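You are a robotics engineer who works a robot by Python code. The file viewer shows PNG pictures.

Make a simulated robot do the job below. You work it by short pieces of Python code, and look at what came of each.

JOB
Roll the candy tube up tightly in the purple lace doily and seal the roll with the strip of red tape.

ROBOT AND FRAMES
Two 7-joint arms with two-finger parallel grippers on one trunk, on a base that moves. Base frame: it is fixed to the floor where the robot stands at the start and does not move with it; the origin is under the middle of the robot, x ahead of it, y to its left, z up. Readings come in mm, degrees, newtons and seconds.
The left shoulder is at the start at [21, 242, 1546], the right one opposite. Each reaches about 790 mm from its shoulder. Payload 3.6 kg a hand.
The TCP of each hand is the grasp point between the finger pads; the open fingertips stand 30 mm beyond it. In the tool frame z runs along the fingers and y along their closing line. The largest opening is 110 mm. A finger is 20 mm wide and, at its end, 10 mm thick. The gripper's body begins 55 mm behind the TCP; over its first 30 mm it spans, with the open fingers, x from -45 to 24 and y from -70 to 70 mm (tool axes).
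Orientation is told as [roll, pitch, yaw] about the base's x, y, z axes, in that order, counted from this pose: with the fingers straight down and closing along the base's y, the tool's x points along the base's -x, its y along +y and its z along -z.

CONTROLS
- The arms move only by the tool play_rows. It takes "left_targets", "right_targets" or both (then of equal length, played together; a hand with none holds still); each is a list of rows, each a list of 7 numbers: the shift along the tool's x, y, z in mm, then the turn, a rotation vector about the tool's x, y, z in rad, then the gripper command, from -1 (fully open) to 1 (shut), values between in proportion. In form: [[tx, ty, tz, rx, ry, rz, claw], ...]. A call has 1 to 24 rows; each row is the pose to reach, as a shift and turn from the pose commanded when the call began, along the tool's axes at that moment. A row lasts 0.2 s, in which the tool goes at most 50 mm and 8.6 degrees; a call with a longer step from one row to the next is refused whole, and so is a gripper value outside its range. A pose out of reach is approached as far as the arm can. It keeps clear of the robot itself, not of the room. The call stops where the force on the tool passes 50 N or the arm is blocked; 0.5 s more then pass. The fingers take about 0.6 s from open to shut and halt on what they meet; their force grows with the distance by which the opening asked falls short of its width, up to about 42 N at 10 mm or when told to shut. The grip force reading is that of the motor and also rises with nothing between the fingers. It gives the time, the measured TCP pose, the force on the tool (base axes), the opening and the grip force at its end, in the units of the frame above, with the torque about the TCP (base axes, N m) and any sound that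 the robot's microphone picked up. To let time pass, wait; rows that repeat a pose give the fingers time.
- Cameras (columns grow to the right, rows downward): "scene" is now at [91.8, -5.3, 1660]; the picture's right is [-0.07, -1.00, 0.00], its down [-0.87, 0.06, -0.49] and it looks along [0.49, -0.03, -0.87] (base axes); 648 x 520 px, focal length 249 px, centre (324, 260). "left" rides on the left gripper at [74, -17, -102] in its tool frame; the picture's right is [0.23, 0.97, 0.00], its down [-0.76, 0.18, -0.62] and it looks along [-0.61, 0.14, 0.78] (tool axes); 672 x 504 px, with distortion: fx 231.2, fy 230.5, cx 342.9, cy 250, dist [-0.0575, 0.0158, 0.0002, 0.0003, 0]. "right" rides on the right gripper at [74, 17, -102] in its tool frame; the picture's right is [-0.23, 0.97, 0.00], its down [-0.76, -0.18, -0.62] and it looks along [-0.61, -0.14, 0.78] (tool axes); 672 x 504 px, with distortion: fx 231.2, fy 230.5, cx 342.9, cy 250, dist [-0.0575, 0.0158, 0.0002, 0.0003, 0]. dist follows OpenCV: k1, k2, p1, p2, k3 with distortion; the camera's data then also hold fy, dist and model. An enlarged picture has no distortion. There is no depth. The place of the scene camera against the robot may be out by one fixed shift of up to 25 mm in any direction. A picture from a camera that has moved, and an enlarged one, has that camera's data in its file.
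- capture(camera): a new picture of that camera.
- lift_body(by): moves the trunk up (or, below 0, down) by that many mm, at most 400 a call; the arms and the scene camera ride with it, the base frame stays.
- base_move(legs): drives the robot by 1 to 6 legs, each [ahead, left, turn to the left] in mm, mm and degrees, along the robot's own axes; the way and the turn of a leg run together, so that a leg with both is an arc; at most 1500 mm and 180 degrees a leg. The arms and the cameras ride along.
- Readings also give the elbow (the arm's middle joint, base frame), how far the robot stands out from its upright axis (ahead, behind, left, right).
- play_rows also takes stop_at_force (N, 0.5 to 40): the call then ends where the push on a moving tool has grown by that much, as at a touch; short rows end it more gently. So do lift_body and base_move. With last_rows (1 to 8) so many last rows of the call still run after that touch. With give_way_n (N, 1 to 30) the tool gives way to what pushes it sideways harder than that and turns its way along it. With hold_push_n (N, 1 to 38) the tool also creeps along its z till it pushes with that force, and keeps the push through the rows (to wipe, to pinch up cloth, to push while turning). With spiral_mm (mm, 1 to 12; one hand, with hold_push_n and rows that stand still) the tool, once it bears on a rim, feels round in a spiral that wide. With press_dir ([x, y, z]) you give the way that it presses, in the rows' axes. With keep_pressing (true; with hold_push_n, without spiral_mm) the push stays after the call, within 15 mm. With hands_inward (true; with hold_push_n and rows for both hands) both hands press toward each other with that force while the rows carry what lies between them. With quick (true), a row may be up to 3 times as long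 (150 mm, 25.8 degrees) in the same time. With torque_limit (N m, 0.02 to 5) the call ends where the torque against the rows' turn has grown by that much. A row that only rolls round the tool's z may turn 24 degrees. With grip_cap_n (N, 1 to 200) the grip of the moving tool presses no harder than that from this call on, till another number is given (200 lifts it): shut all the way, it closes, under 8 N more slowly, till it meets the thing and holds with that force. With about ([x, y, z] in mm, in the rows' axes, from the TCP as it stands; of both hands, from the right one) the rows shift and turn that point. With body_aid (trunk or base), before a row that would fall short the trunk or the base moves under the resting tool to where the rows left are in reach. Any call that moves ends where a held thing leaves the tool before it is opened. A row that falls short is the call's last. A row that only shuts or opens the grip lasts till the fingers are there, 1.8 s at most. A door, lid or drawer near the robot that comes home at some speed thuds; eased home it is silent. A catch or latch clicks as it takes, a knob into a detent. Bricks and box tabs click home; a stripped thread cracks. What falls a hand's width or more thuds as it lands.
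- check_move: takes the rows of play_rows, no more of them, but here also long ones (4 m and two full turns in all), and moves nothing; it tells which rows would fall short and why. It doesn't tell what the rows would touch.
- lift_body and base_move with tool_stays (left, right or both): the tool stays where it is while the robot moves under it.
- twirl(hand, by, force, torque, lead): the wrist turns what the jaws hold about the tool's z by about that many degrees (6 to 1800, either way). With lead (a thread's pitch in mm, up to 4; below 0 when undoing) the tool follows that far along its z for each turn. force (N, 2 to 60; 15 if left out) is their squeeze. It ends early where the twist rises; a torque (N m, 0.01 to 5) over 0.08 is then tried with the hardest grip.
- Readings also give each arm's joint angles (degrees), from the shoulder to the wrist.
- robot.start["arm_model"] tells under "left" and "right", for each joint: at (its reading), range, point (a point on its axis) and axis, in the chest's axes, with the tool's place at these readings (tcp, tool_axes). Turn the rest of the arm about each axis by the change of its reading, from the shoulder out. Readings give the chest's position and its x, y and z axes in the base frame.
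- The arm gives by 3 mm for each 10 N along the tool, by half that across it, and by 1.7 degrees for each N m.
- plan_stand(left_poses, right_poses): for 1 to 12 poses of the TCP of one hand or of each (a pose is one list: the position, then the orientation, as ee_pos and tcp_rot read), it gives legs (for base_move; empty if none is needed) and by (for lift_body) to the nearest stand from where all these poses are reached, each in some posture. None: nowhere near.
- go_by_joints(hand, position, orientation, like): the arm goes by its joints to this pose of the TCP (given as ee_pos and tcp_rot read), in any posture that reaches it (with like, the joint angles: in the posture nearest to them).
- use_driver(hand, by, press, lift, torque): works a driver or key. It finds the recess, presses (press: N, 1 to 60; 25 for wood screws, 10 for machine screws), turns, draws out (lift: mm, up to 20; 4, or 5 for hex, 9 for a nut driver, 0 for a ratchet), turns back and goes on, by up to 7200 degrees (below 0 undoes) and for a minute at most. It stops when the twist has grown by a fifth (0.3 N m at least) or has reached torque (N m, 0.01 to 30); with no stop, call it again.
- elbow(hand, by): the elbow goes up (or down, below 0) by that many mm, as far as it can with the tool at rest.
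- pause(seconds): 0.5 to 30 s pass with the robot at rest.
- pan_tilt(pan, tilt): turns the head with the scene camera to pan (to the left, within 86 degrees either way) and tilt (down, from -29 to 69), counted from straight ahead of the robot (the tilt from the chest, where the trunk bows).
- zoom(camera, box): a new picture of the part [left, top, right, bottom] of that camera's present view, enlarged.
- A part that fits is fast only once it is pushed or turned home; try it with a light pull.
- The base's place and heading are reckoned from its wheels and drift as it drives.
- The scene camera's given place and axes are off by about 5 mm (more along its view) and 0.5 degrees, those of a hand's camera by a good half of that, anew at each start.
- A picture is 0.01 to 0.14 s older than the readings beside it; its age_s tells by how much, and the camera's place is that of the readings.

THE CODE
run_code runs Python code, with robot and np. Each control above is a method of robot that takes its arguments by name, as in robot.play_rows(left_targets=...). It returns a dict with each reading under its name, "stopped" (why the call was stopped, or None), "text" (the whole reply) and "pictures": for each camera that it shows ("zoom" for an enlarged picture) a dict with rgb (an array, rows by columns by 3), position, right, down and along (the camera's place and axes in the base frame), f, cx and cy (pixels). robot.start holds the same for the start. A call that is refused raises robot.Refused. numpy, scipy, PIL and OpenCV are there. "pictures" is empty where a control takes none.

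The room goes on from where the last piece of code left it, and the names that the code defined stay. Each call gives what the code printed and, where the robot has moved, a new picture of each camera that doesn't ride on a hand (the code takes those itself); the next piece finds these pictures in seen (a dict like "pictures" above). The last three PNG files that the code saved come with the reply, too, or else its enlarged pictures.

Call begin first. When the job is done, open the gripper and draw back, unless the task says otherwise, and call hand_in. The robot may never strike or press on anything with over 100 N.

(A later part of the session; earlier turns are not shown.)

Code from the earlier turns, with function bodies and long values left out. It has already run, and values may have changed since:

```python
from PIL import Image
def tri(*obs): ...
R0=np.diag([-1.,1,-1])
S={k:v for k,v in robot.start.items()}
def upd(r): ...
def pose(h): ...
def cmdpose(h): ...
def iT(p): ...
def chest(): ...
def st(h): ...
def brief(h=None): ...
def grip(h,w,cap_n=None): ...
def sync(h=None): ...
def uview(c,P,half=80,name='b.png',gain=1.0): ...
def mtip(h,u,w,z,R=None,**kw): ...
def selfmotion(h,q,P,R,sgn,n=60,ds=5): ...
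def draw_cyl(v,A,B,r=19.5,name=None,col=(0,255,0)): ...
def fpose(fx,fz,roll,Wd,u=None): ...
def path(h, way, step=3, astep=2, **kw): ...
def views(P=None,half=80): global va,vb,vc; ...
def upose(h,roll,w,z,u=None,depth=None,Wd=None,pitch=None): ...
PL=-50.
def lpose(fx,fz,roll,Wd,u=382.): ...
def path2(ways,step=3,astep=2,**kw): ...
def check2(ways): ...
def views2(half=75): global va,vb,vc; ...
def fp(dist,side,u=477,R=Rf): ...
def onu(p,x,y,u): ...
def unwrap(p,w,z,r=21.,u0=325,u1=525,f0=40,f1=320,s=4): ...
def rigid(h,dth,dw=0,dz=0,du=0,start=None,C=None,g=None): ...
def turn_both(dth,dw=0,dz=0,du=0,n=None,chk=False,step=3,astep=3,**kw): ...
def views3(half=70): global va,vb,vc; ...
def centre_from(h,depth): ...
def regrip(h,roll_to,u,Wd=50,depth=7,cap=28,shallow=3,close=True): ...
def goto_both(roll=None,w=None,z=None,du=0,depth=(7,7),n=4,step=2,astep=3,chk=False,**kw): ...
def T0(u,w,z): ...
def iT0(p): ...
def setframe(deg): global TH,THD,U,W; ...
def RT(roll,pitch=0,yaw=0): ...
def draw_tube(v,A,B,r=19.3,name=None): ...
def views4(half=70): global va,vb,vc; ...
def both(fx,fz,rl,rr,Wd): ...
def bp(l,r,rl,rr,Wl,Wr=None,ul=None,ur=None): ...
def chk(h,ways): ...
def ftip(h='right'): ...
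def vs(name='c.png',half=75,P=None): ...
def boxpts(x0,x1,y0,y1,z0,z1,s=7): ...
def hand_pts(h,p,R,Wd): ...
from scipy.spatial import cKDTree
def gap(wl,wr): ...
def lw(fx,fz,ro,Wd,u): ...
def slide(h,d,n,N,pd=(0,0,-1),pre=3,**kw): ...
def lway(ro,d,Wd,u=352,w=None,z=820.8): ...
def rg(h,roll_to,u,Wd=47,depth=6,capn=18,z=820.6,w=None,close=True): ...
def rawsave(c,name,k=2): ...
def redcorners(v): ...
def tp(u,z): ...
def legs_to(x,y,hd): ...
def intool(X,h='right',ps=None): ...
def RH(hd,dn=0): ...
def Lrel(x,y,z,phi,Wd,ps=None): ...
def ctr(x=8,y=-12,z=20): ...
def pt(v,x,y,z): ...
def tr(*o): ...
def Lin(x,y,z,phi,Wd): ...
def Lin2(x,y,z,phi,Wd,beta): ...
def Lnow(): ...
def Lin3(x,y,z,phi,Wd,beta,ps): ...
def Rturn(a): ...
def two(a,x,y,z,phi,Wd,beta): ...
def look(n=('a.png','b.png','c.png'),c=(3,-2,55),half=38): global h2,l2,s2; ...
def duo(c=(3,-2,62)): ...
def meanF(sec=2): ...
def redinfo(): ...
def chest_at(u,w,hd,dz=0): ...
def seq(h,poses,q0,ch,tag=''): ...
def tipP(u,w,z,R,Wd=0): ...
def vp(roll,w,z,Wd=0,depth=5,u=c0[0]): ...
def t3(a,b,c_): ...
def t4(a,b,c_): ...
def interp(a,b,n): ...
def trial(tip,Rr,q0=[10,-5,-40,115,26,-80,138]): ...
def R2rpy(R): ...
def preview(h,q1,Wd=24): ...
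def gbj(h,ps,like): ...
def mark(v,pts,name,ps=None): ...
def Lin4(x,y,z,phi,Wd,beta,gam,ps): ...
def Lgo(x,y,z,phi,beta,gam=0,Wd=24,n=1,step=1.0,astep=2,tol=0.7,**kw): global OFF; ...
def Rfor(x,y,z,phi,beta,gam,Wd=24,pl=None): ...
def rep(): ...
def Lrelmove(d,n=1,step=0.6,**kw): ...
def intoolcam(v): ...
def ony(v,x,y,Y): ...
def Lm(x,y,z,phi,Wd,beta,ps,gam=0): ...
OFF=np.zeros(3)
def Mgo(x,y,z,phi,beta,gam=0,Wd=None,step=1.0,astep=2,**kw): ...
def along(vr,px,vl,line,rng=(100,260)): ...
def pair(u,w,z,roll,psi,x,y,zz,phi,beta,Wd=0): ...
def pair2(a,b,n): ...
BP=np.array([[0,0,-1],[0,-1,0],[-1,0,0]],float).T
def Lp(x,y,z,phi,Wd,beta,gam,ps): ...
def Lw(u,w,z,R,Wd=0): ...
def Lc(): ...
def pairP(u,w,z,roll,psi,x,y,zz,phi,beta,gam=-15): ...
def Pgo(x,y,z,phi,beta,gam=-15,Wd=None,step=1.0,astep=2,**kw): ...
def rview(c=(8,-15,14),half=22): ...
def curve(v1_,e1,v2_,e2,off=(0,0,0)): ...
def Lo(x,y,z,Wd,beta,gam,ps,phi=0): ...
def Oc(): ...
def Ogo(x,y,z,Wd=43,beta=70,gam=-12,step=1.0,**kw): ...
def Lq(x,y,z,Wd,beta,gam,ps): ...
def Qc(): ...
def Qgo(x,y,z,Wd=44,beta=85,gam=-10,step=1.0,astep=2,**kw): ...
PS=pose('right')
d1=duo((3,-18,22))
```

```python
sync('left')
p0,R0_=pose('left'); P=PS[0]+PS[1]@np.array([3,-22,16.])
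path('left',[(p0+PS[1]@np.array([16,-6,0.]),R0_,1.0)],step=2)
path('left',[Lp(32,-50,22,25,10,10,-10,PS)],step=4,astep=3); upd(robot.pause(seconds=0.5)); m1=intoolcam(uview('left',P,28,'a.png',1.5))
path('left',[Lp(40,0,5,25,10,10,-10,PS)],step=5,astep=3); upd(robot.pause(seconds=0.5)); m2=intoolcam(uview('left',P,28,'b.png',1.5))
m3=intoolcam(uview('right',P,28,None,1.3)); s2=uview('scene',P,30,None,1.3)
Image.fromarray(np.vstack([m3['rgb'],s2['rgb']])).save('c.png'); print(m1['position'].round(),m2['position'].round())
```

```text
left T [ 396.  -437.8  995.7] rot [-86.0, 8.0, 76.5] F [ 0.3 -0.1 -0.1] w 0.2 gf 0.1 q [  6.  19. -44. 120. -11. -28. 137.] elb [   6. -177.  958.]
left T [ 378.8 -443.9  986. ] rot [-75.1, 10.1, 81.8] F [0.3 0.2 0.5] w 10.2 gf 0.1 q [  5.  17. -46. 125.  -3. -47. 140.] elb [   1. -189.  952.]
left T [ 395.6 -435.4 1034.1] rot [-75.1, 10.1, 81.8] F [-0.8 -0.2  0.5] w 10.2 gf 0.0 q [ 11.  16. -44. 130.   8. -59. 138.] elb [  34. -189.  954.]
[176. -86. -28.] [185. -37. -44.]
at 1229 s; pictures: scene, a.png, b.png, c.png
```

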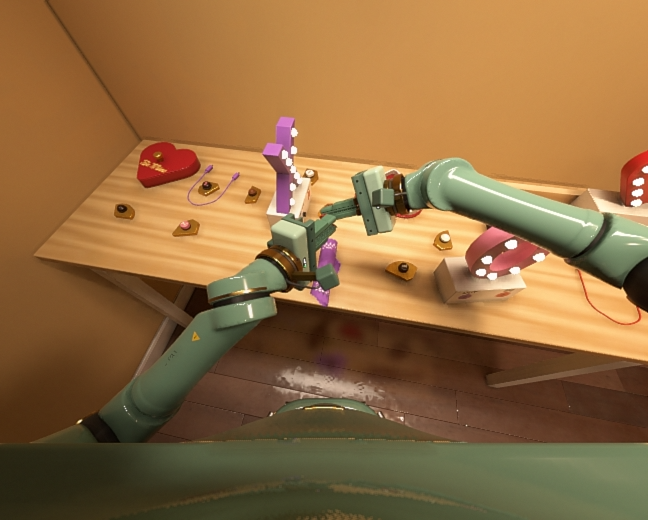

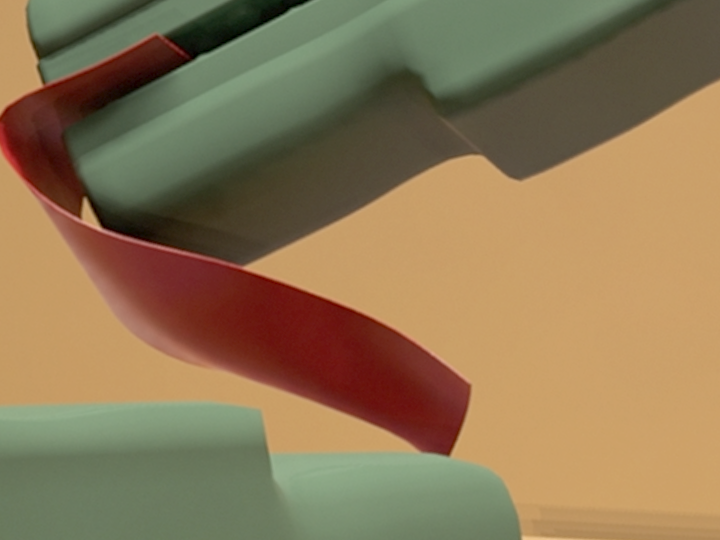

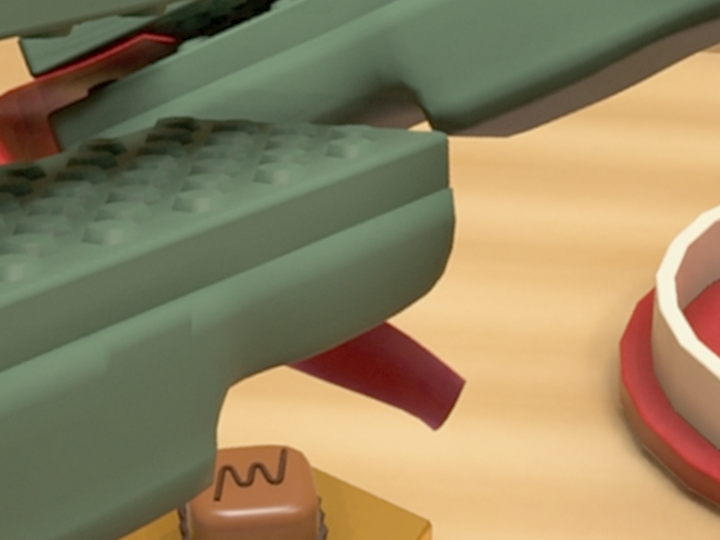

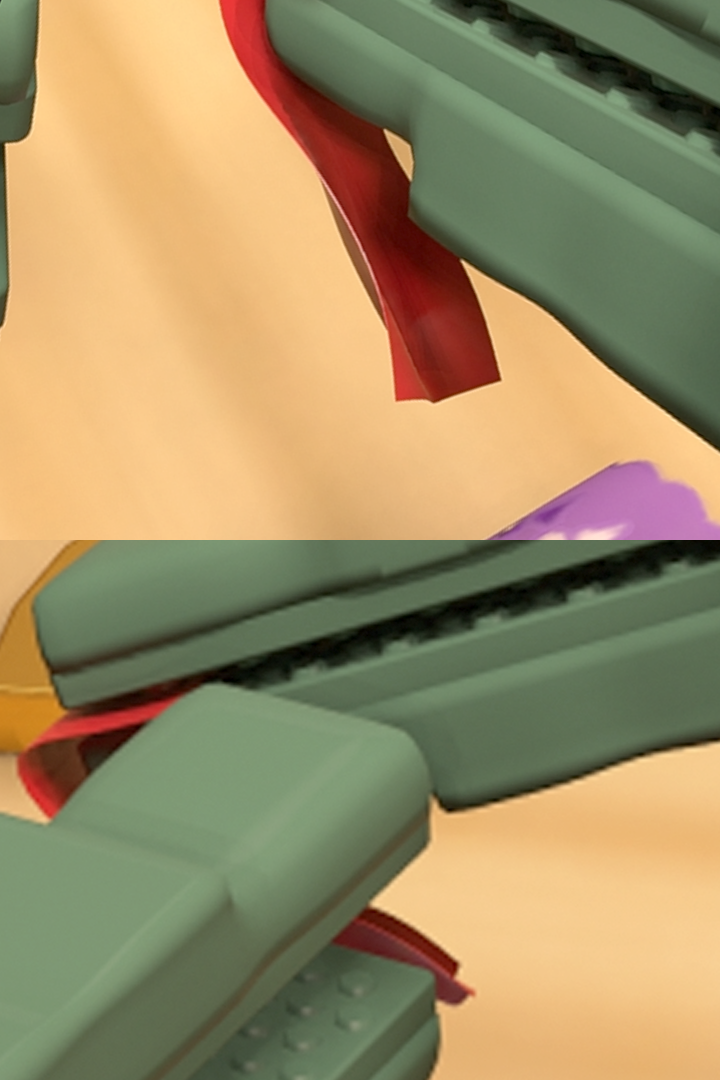

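```python
print('step',tri((m1,443,111),(m2,445,131)),tri((m1,443,111),(m2,445,131),(m3,411,213)))
print('+x corner',tri((m1,471,385),(m2,465,381)),tri((m1,471,385),(m2,465,381),(m3,396,400)))
print('crest',tri((m1,447,456),(m2,437,430)),tri((m1,447,456),(m2,437,430),(m3,434,402)))
ms=intoolcam(s2)
print('scene +x',tri((ms,474,453),(m3,396,400)),'crest',tri((ms,457,464),(m3,434,402)),'-x',tri((ms,458,425),(m3,501,380)),'step',tri((ms,445,268),(m3,411,213)))
curve(m1,[(471,385),(430,354),(380,321),(320,295),(250,268),(170,249),(100,230)],m3,[(396,400),(390,340),(378,280),(350,225),(320,172),(285,125),(250,85),(228,40)])
```

```text
step (array([  7.1, -15.4,   3.3]), [0.0, 0.0]) (array([  5.5, -14.6,   3.9]), [0.3, 0.6, 0.8])
+x corner (array([ -1.9, -33.2,  11.3]), [0.2, 0.2]) (array([ -2.6, -32.7,  11.8]), [0.6, 0.4, 0.9])
crest (array([ -7.5, -36. ,  16.6]), [0.3, 0.3]) (array([-10. , -35.2,  17.5]), [0.6, 0.6, 0.9])
scene +x (array([ -5.2, -38. ,  15.8]), [4.2, 4.2]) crest (array([-12.7, -40.6,  21.2]), [4.3, 4.3]) -x (array([-20.6, -39.3,  23.5]), [4.4, 4.4]) step (array([  3.6, -19.2,   7.5]), [4.2, 4.2])
(471, 385) [396. 398.] [ -2.6 -32.3  11.8] [0.8, 0.8]
(430, 354) [393. 368.] [ -1.9 -29.6  13.2] [0.0, 0.0]
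(380, 321) [383. 307.] [ -1.4 -25.5  15.9] [0.0, 0.0]
(320, 295) [361. 247.] [ -0.1 -21.8  19.4] [0.0, 0.0]
(250, 268) [327. 185.] [  2.  -18.   23.4] [0.0, 0.0]
(170, 249) [283. 122.] [  4.7 -14.5  28.3] [0.0, 0.0]
(100, 230) [243.  70.] [  7.3 -11.5  32.3] [0.0, 0.0]
at 1229 s; pictures: none, as the robot has not moved
```

```python
ph,be,ga=60,-10,16
tgt=np.array([-4.0,-25.5,14.0])   # inner pad corner (kinematic), jaws 14 open
t=Lp(*tgt,ph,14,be,ga,PS); zl=PS[1].T@t[1][:,2]; nl=PS[1].T@t[1][:,1]; print(zl.round(2),nl.round(2),(PS[1].T@t[1][:,0]).round(2))
t0=Lp(*(tgt-30*zl),ph,14,be,ga,PS)
print(gap(t0,(*PS,1.0)),gap(t,(*PS,1.0)))
a=hand_pts('left',t[0],t[1],14); b=hand_pts('right',PS[0],PS[1],2); a=a[(a-t[0])@t[1][:,2]<-56]; print('body gap',cKDTree(a).query(b)[0].min().round())
seq('left',[t0,t],S['left_joint angles'],chest()); chk('left',[t0,t])
```

```text
[-0.95  0.15  0.29] [ 0.17 -0.53  0.83] [-0.28 -0.83 -0.48]
17.0 7.3
body gap 24.0

  [12, -2, -56, 118, -14, -94, 126] e0 m21@2 elb[54, -287, 952] wr[225, -478, 1087]
  [16, -2, -54, 112, -13, -90, 127] e0 m21@2 elb[72, -282, 956] wr[252, -475, 1074]
every row is in reach
at 1229 s; pictures: scene
```

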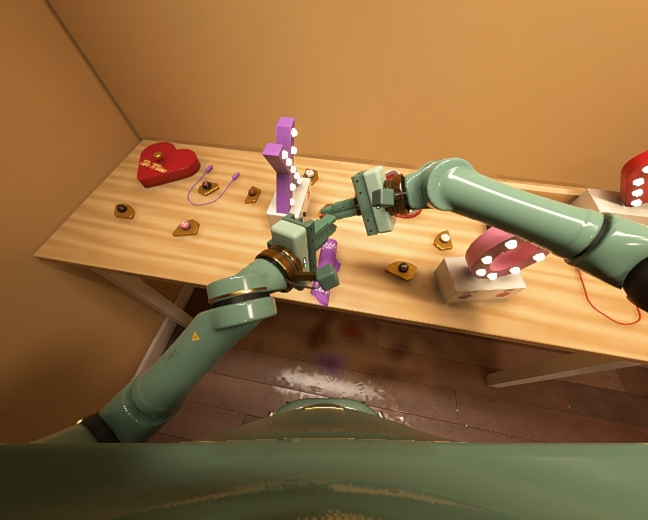

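```python
tgt=np.array([-4.4,-24.2,10.0])
Pgo(*(tgt-32*zl),ph,be,ga,Wd=13,step=4,astep=3)
Pgo(*(tgt-15*zl),ph,be,ga,step=2)
look(c=(2,-28,12),half=26)
```

```text
corner [ 25.  -28.9  -2.3] F [-0.2  0.6 -0.6] w 12.8 qL [ 14.  -2. -57. 118. -12. -98. 128.]
corner [ 10.  -27.    5.7] F [ 0.4 -0.1 -0.2] w 12.8 qL [ 16.  -2. -56. 115. -12. -95. 128.]
at 1236 s; pictures: scene, a.png, b.png, c.png
```

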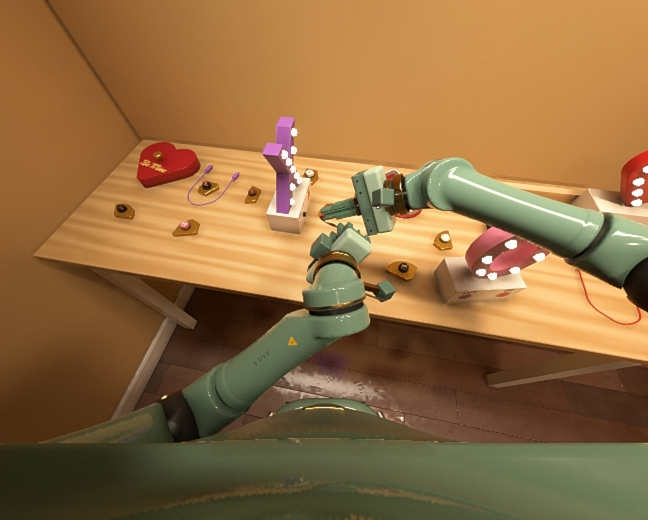

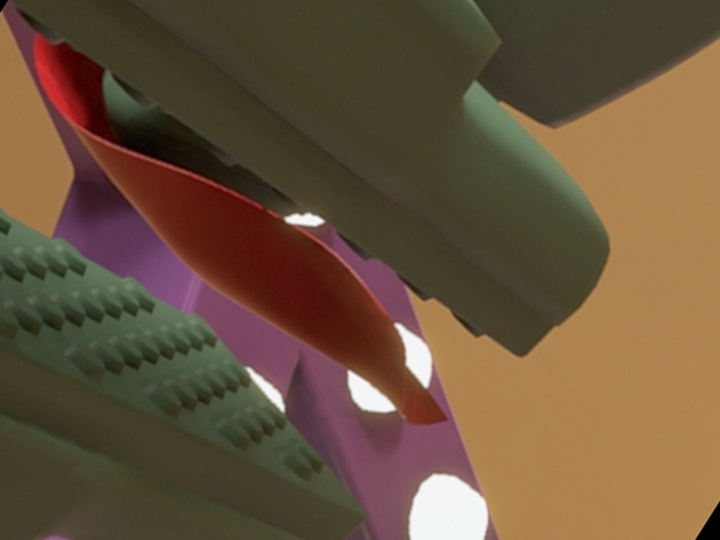

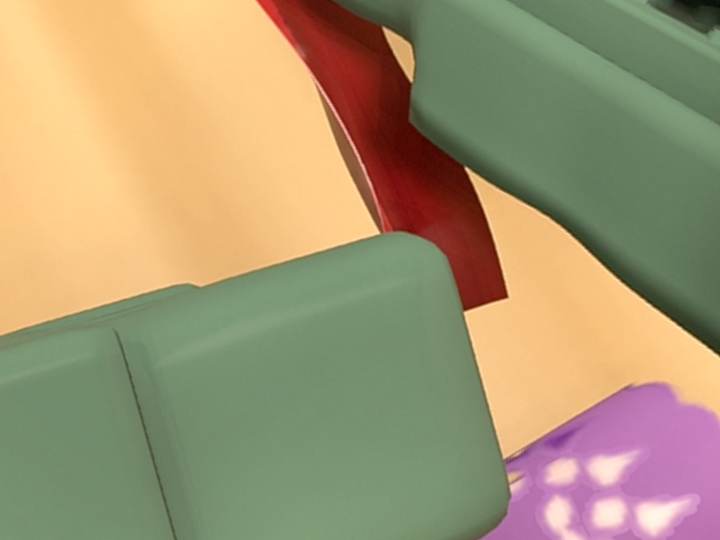

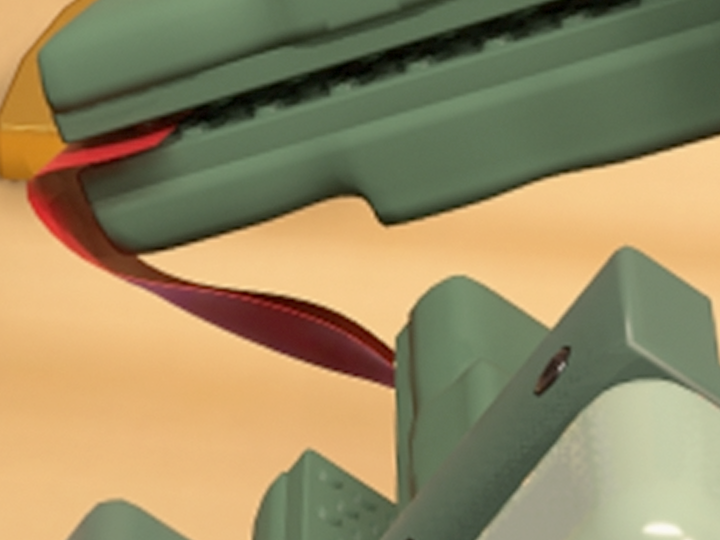

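```python
tgt=tgt+np.array([0.6,1.7,1.0])
Pgo(*(tgt-8*zl),ph,be,ga,step=1)
d1=duo((0,-28,12))
Pgo(*(tgt-1*zl),ph,be,ga,step=0.8,stop_at_force=2.5)
look(c=(-2,-28,12),half=26,n=('b.png','c.png',None)); Image.fromarray(d1).save('a.png')
```

```text
corner [  3.  -24.1   7.8] F [0.2 0.1 0.4] w 12.8 qL [ 17.  -1. -56. 114. -11. -95. 129.]
corner [ -4.6 -23.3   8.8] F [ 0.1 -0.   0.1] w 12.8 qL [ 18.  -1. -56. 113. -11. -94. 129.]
at 1241 s; pictures: scene, b.png, c.png, a.png
```

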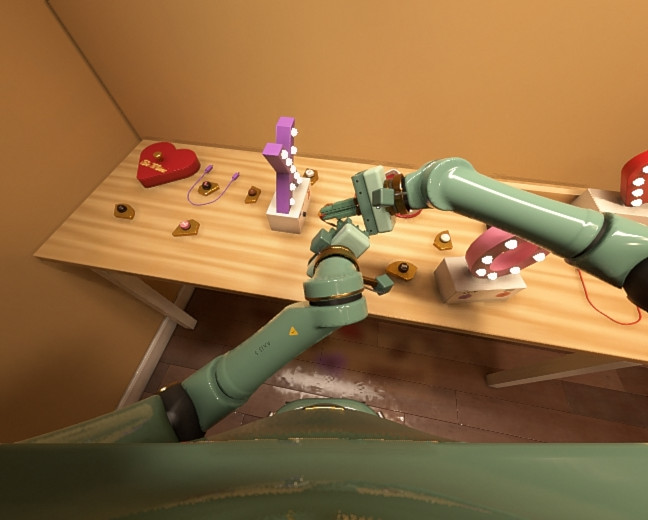

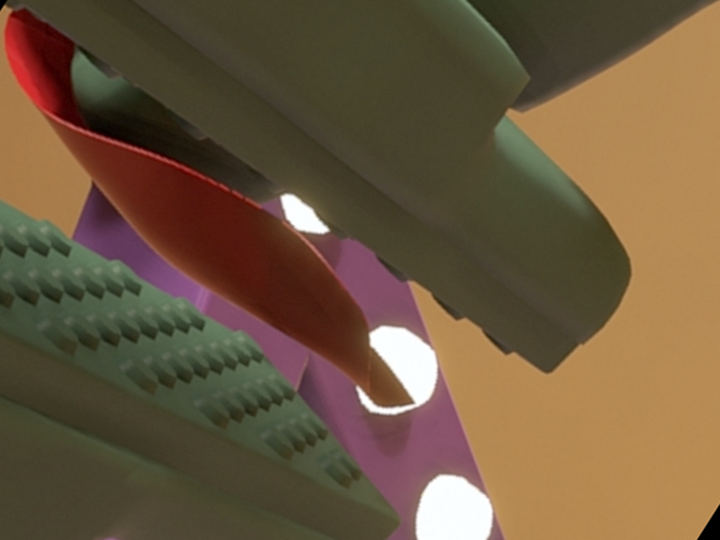

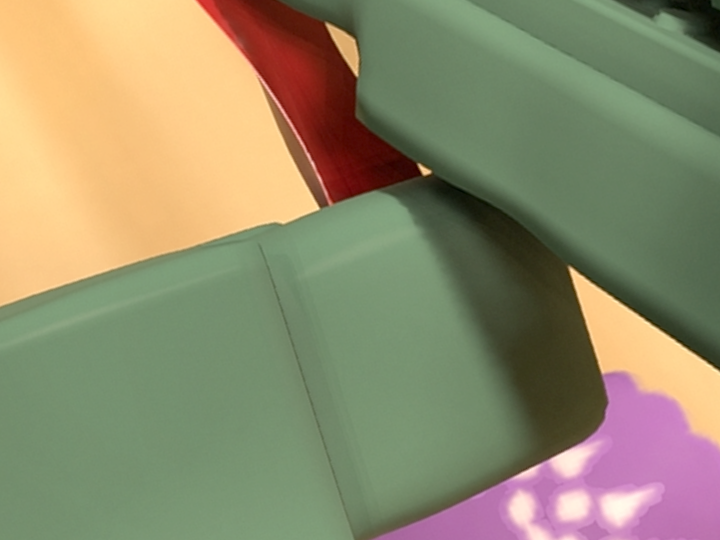

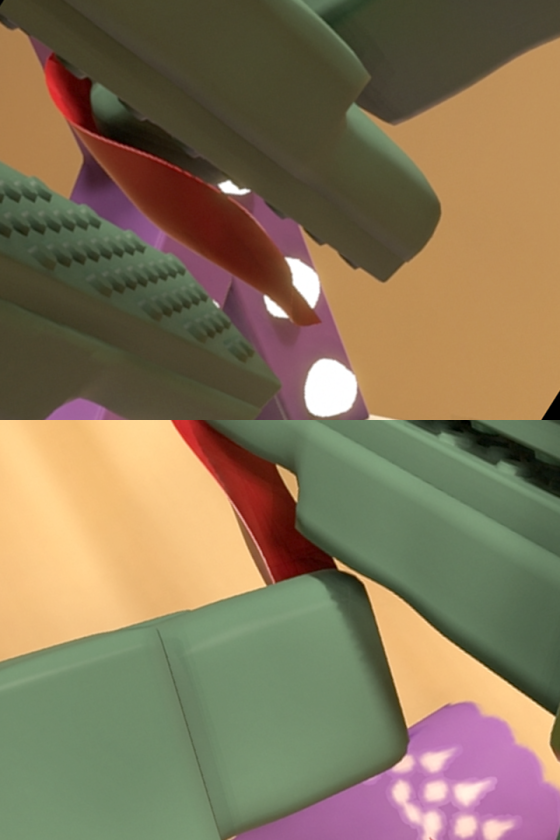

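```python
Pgo(*(tgt+1.0*zl),ph,be,ga,step=0.7,stop_at_force=2.5)
grip('left',0,18); upd(robot.pause(seconds=0.8)); print(S['left_grip_width'],S['left_grip_force'],intool(Lc()),S['left_mean force'])
look(c=(-2,-25,16),half=26)
```

```text
corner [ -6.2 -21.4  10.2] F [-0.1 -0.2  0.2] w 12.8 qL [ 18.  -1. -55. 112. -10. -93. 129.]
left T [ 425.7 -459.4  994.5] rot [-58.7, -32.3, 91.0] F [-0.6  0.4 -0.5] w 1.1 gf 30.1 q [ 18.  -1. -55. 112. -11. -93. 129.] elb [  81. -280.  956.]
1.6 17.0 [ -3.5 -25.3  15.6] [-0.65, 0.37, -0.08]
at 1244 s; pictures: scene, a.png, b.png, c.png
```

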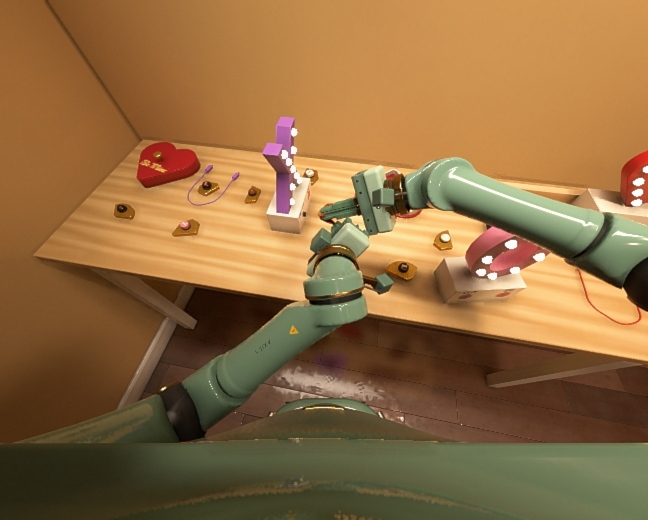

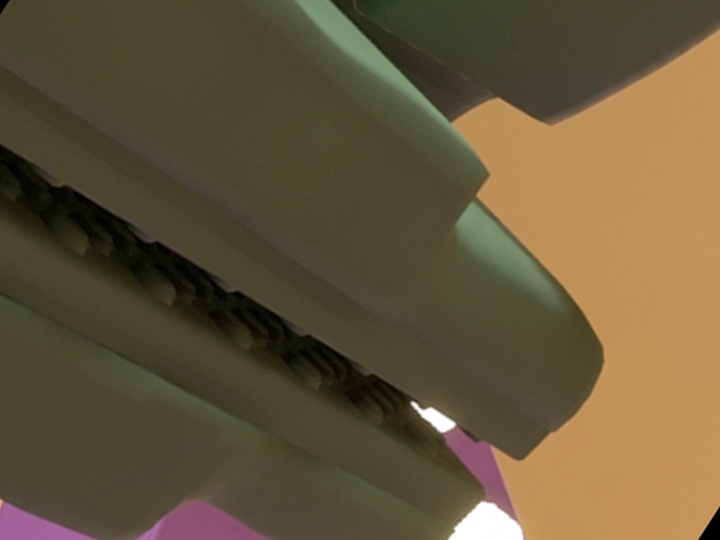

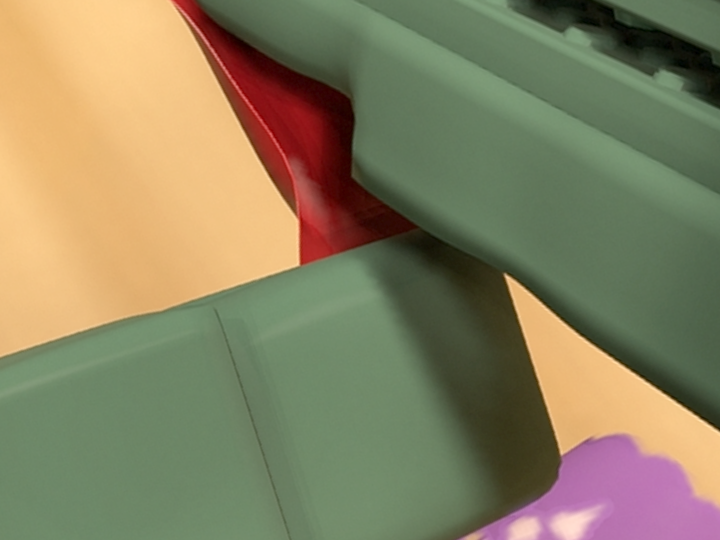

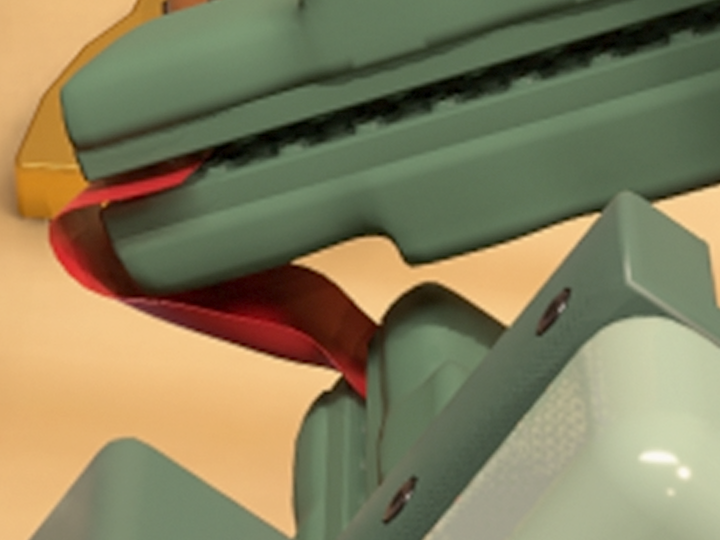

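```python
sync('left')
UW=[(-3,-29,22,75,-8),(-2.5,-31,32,100,-5),(-2,-28,44,125,-2),(-2,-20,54,150,0),(-2,-9,60,172,0),(-2,0,62,185,0)]
LW=[Lp(x,y,z,p_,0,b,16,PS) for x,y,z,p_,b in UW]
PB=[pairP(462,-435,975,58,-28,-2,8,61,205,0,16),pairP(460,-450,945,55,-24,-2,16,58,235,0,16),pairP(460,-462,915,52,-20,-2,22,54,265,0,16)]
PC=[(Lw(464,-436,885,RT(0,-58,180)),tipP(462,-470,880,RT(50,0,-8))),(Lw(465,-437,843,RT(10,-58,180)),tipP(462,-472,838,RT(50,0,0)))]
seq('left',LW+[p[0] for p in PB+PC],S['left_joint angles'],chest())
print([gap(a,(*PS,1.0)) for a in LW],[gap(*p) for p in PB+PC])
for l_,r_ in PB+PC: print(iT(l_[0]+l_[1]@np.array([-10,0,30.])).round(),[iT(l_[1][:,i]).round(2) for i in range(3)])
chk('left',LW)
for u_ in UW[:2]: Pgo(*u_,16,step=0.8)
look(c=(-2,-22,30),half=28,n=(None,'b.png','c.png'))
```

```text
[22, 7, -62, 113, -14, -88, 124] e0 m30@2 elb[92, -231, 962] wr[242, -463, 1050]
  [30, 19, -73, 114, -19, -80, 113] e0 m30@4 elb[112, -162, 985] wr[233, -423, 1015]
  [40, 30, -83, 115, -22, -69, 100] e0 m29@4 elb[134, -102, 1027] wr[239, -371, 1001]
  [53, 38, -94, 116, -20, -58, 83] e0 m28@4 elb[157, -61, 1080] wr[256, -324, 1011]
  [66, 41, -103, 117, -16, -52, 66] e0 m27@4 elb[177, -42, 1130] wr[274, -297, 1032]
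  [75, 42, -109, 118, -13, -48, 55] e0 m26@4 elb[190, -36, 1163] wr[287, -284, 1049]
  [79, 38, -116, 114, -16, -46, 46] e0 m30@4 elb[207, -48, 1174] wr[297, -286, 1035]
  [87, 30, -126, 112, -10, -53, 28] e0 m21@3 elb[243, -80, 1200] wr[301, -307, 1030]
  [91, 19, -134, 110, 1, -65, 10] e0 m13@3 elb[275, -130, 1217] wr[297, -342, 1020]
  [92, -2, -138, 103, 42, -92, -18] e0 m9@3 elb[303, -238, 1220] wr[283, -436, 1010]
  [86, -8, -141, 93, 46, -94, -24] e0 m6@3 elb[298, -271, 1186] wr[284, -459, 966]
[13.6, 19.1, 21.2, 24.8, 29.3, 31.0] [26.8, 21.2, 16.3, 13.5, 14.2]
[ 468. -405.  964.] [array([ 0.43,  0.86, -0.27]), array([0.43, 0.07, 0.9 ]), array([ 0.79, -0.51, -0.34])]
[ 468. -419.  940.] [array([0.57, 0.8 , 0.18]), array([ 0.23, -0.37,  0.9 ]), array([ 0.79, -0.47, -0.4 ])]
[ 469. -431.  916.] [array([0.59, 0.56, 0.58]), array([ 0.03, -0.73,  0.68]), array([ 0.81, -0.38, -0.45])]
[ 464. -436.  885.] [array([ 0.53, -0.  ,  0.85]), array([-0., -1., -0.]), array([ 0.85,  0.  , -0.53])]
[ 465. -437.  843.] [array([ 0.53, -0.15,  0.84]), array([-0.  , -0.98, -0.17]), array([ 0.85,  0.09, -0.52])]
every row is in reach
corner [ -4.2 -30.6  19.7] F [0.3 0.2 0.3] w 1.6 qL [ 22.   7. -62. 113. -14. -89. 124.]
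corner [ -2.1 -32.1  31.1] F [ 0.3 -0.  -0.1] w 1.6 qL [ 30.  19. -73. 114. -19. -80. 114.]
at 1255 s; pictures: scene, b.png, c.png
```

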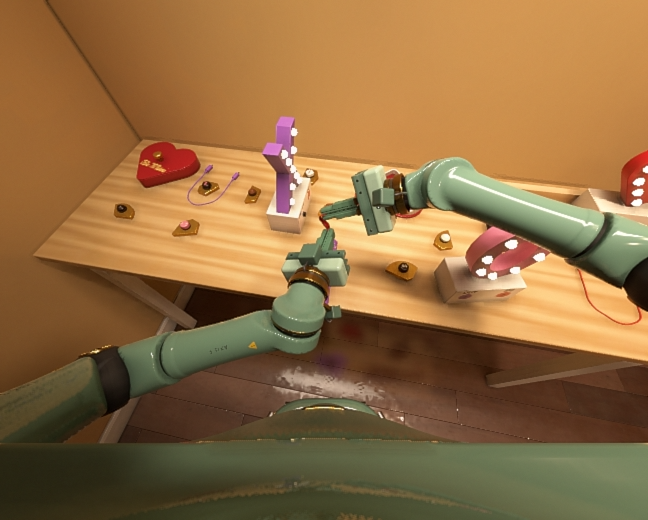

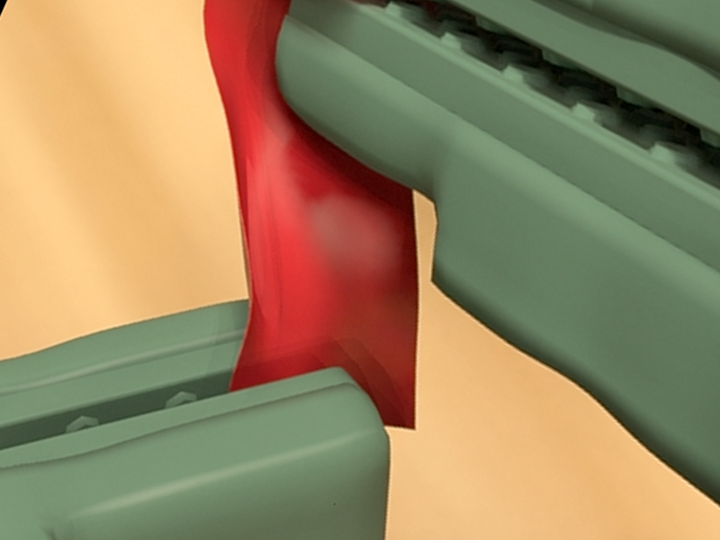

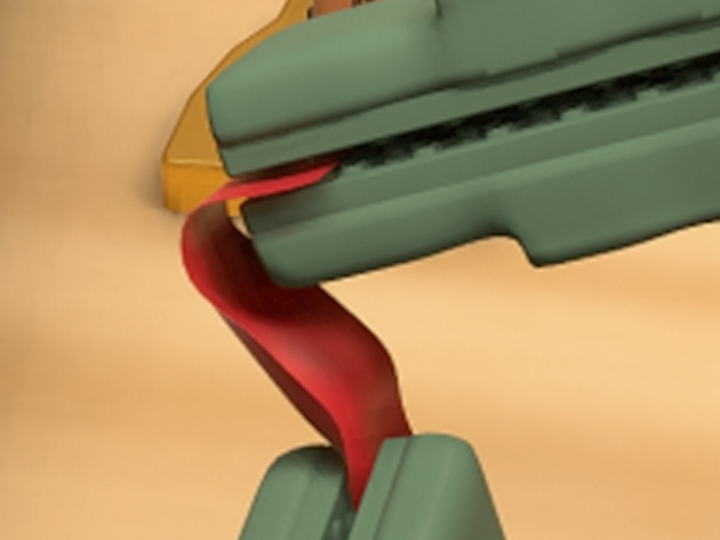

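```python
for u_ in [(-2,-30,44,125,-2),(-2,-22,55,150,0),(-2,-10,61.5,172,0),(-2,0,63.5,185,0)]: Pgo(*u_,16,step=1)
look(c=(0,-2,50),half=30)
```

```text
corner [ -1.  -31.1  42.1] F [ 0.2  0.1 -0.1] w 1.6 qL [ 41.  30. -84. 115. -21. -70. 101.]
corner [ -0.7 -23.9  54.6] F [-0.2 -0.1  0.7] w 1.6 qL [ 54.  38. -94. 116. -21. -59.  84.]
corner [ -0.3 -13.3  60. ] F [0.3 0.1 0.2] w 1.3 qL [  66.   41. -104.  117.  -17.  -52.   66.]
corner [-0.4 -1.6 64.2] F [0.1 0.5 0.7] w 1.3 qL [  74.   42. -109.  118.  -13.  -48.   55.]
at 1274 s; pictures: scene, a.png, b.png, c.png
```

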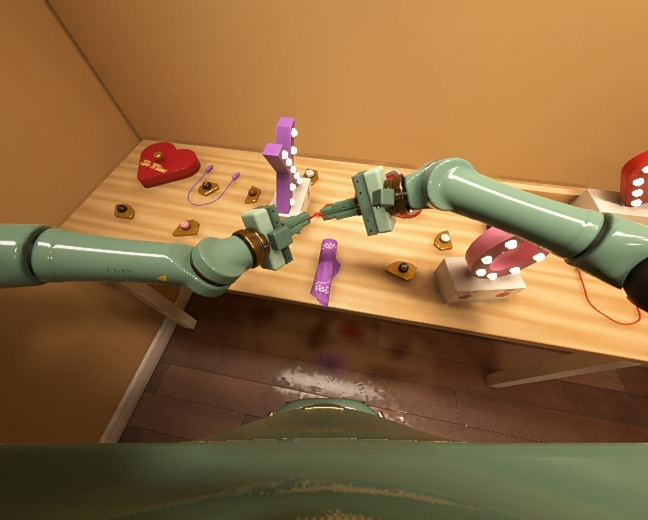

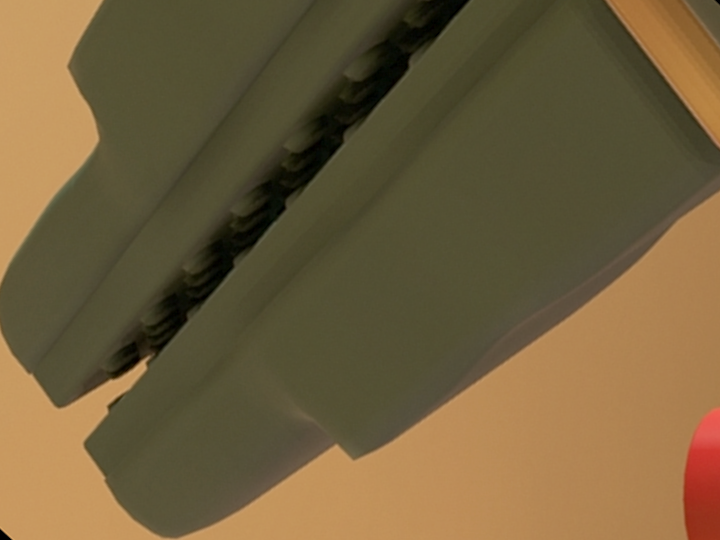

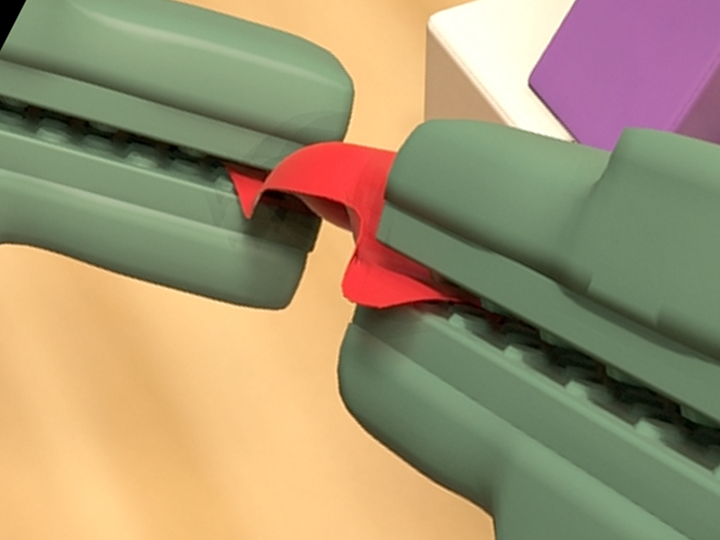

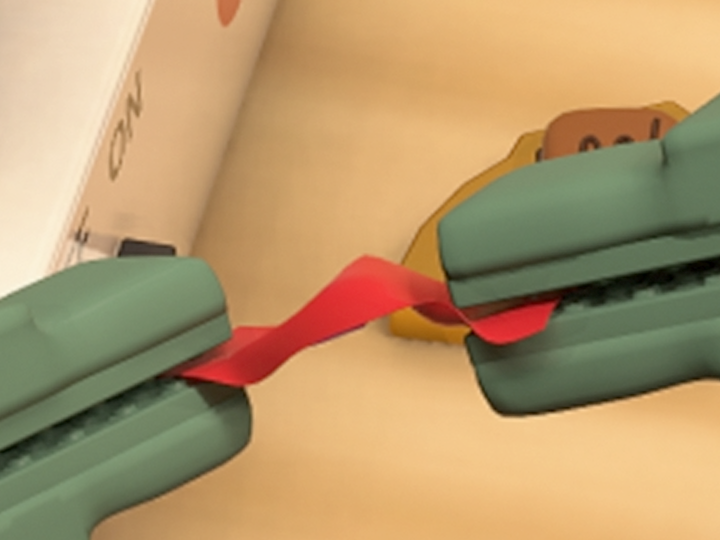

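```python
print(BP,R0,PL,THD)
brief()
look()
```

```text
[[ 0.  0. -1.]
 [ 0. -1.  0.]
 [-1.  0.  0.]] [[-1.  0.  0.]
 [ 0.  1.  0.]
 [ 0.  0. -1.]] -50.0 13
left T [ 441.8 -372.9  988.9] rot [68.9, -30.5, -96.0] F [0.4 0.3 0.3] w 1.3 gf 16.7 q [  74.   42. -109.  118.  -13.  -48.   55.] elb [ 187.  -35. 1161.]
right T [ 463.7 -451.6 1015.7] rot [58.5, 26.2, -2.3] F [-0.8 -2.3  1. ] w 1.5 gf 21.3 q [ 61.  39. -72. 100. 112. -41.  88.] elb [ 322. -875. 1119.]
at 1274 s; pictures: a.png, b.png, c.png
```

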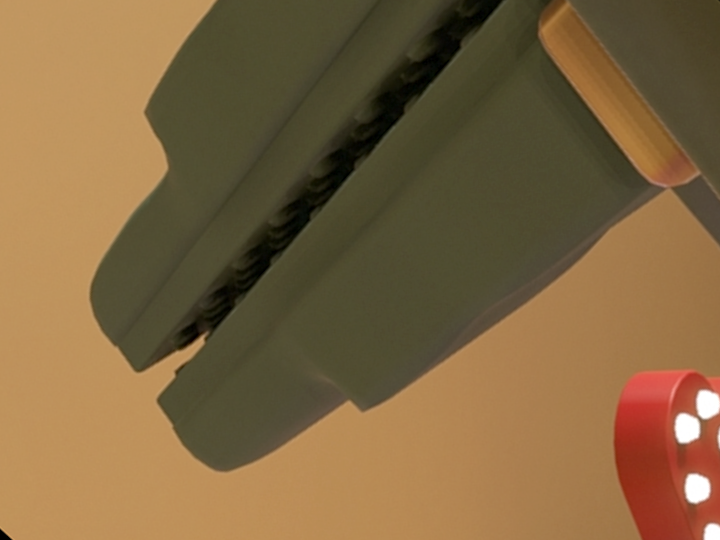

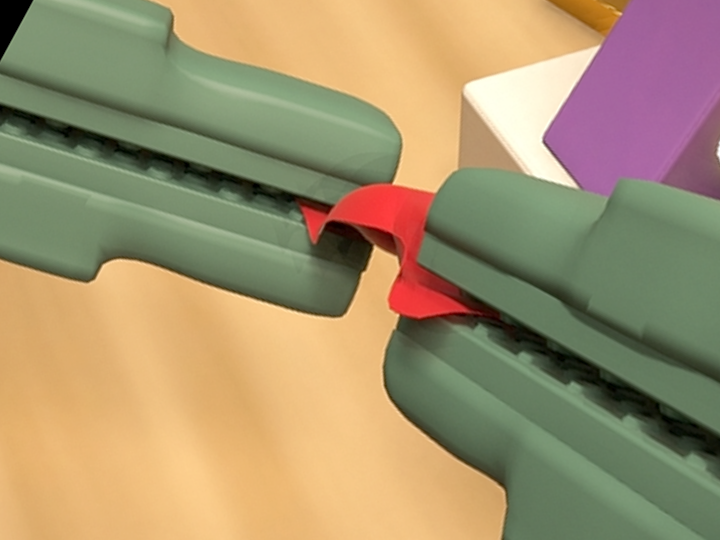

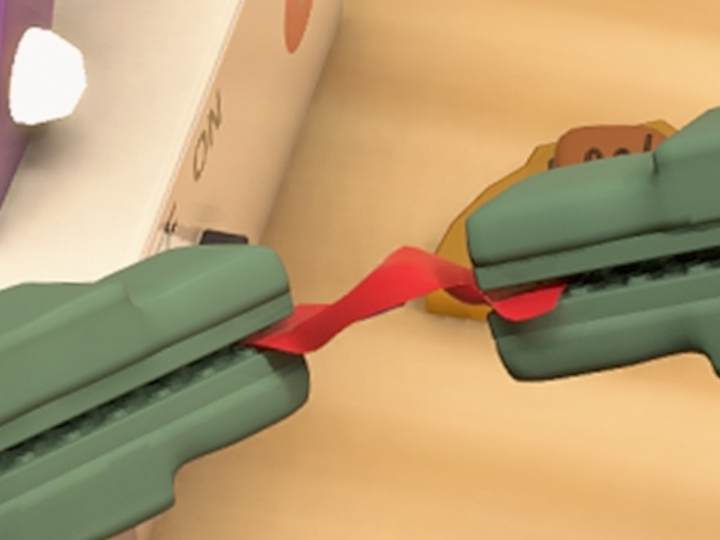

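```python
upd(robot.pause(seconds=1.0)); print(S['left_mean force'],S['right_mean force'],intool(Lc()))
print(intool(cmdpose('left')[0]+cmdpose('left')[1]@np.array([-10,0,30.]),ps=PS), OFF)
Pgo(-1,-1.5,66.5,185,0,16)
print(S['right_mean force'])
look()
```

```text
[-0.03, 0.57, 0.17] [0.27, -0.98, 0.67] [-0.5 -1.7 64. ]
[-2.   0.  63.5] [0. 0. 0.]
corner [-1.4 -3.6 66.8] F [0.3 0.3 0.3] w 1.3 qL [  75.   42. -110.  118.  -14.  -48.   56.]
[-0.22, -0.37, 0.05]
at 1277 s; pictures: scene, a.png, b.png, c.png
```

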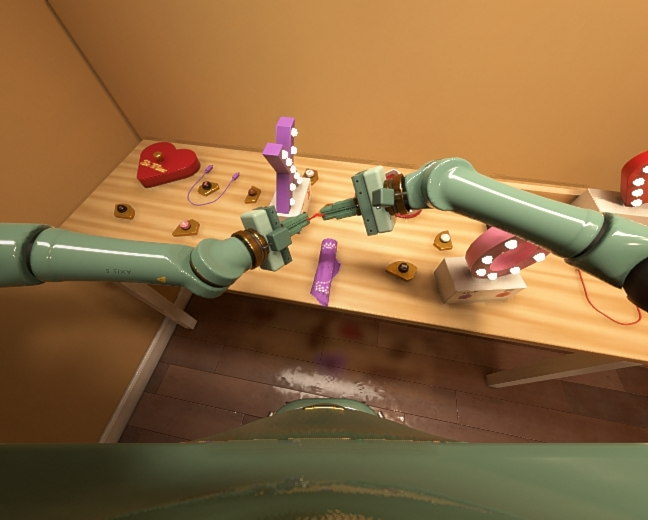

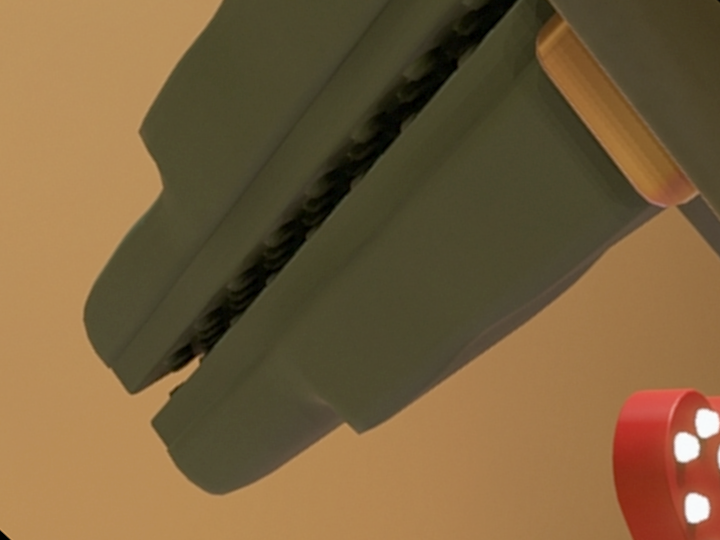

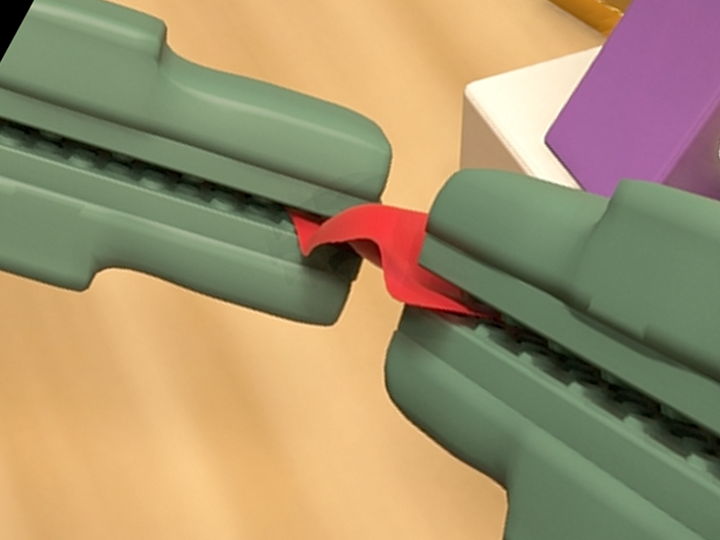

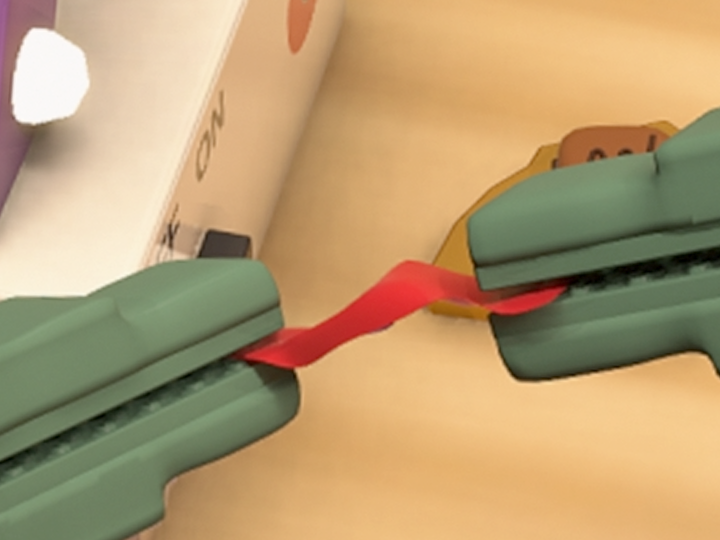

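```python
Pgo(-1,0,68.5,185,0,16)
upd(robot.pause(seconds=1.0)); print(S['left_mean force'],S['right_mean force'],intool(Lc()))
look((None,'b.png','c.png'))
```

```text
corner [-0.3 -1.1 65.8] F [-0.   0.3 -1.2] w 1.3 qL [  75.   43. -110.  118.  -14.  -48.   56.]
[0.08, -0.77, 0.62] [-0.03, 0.99, -0.47] [-0.2 -1.1 65.7]
at 1279 s; pictures: scene, b.png, c.png
```

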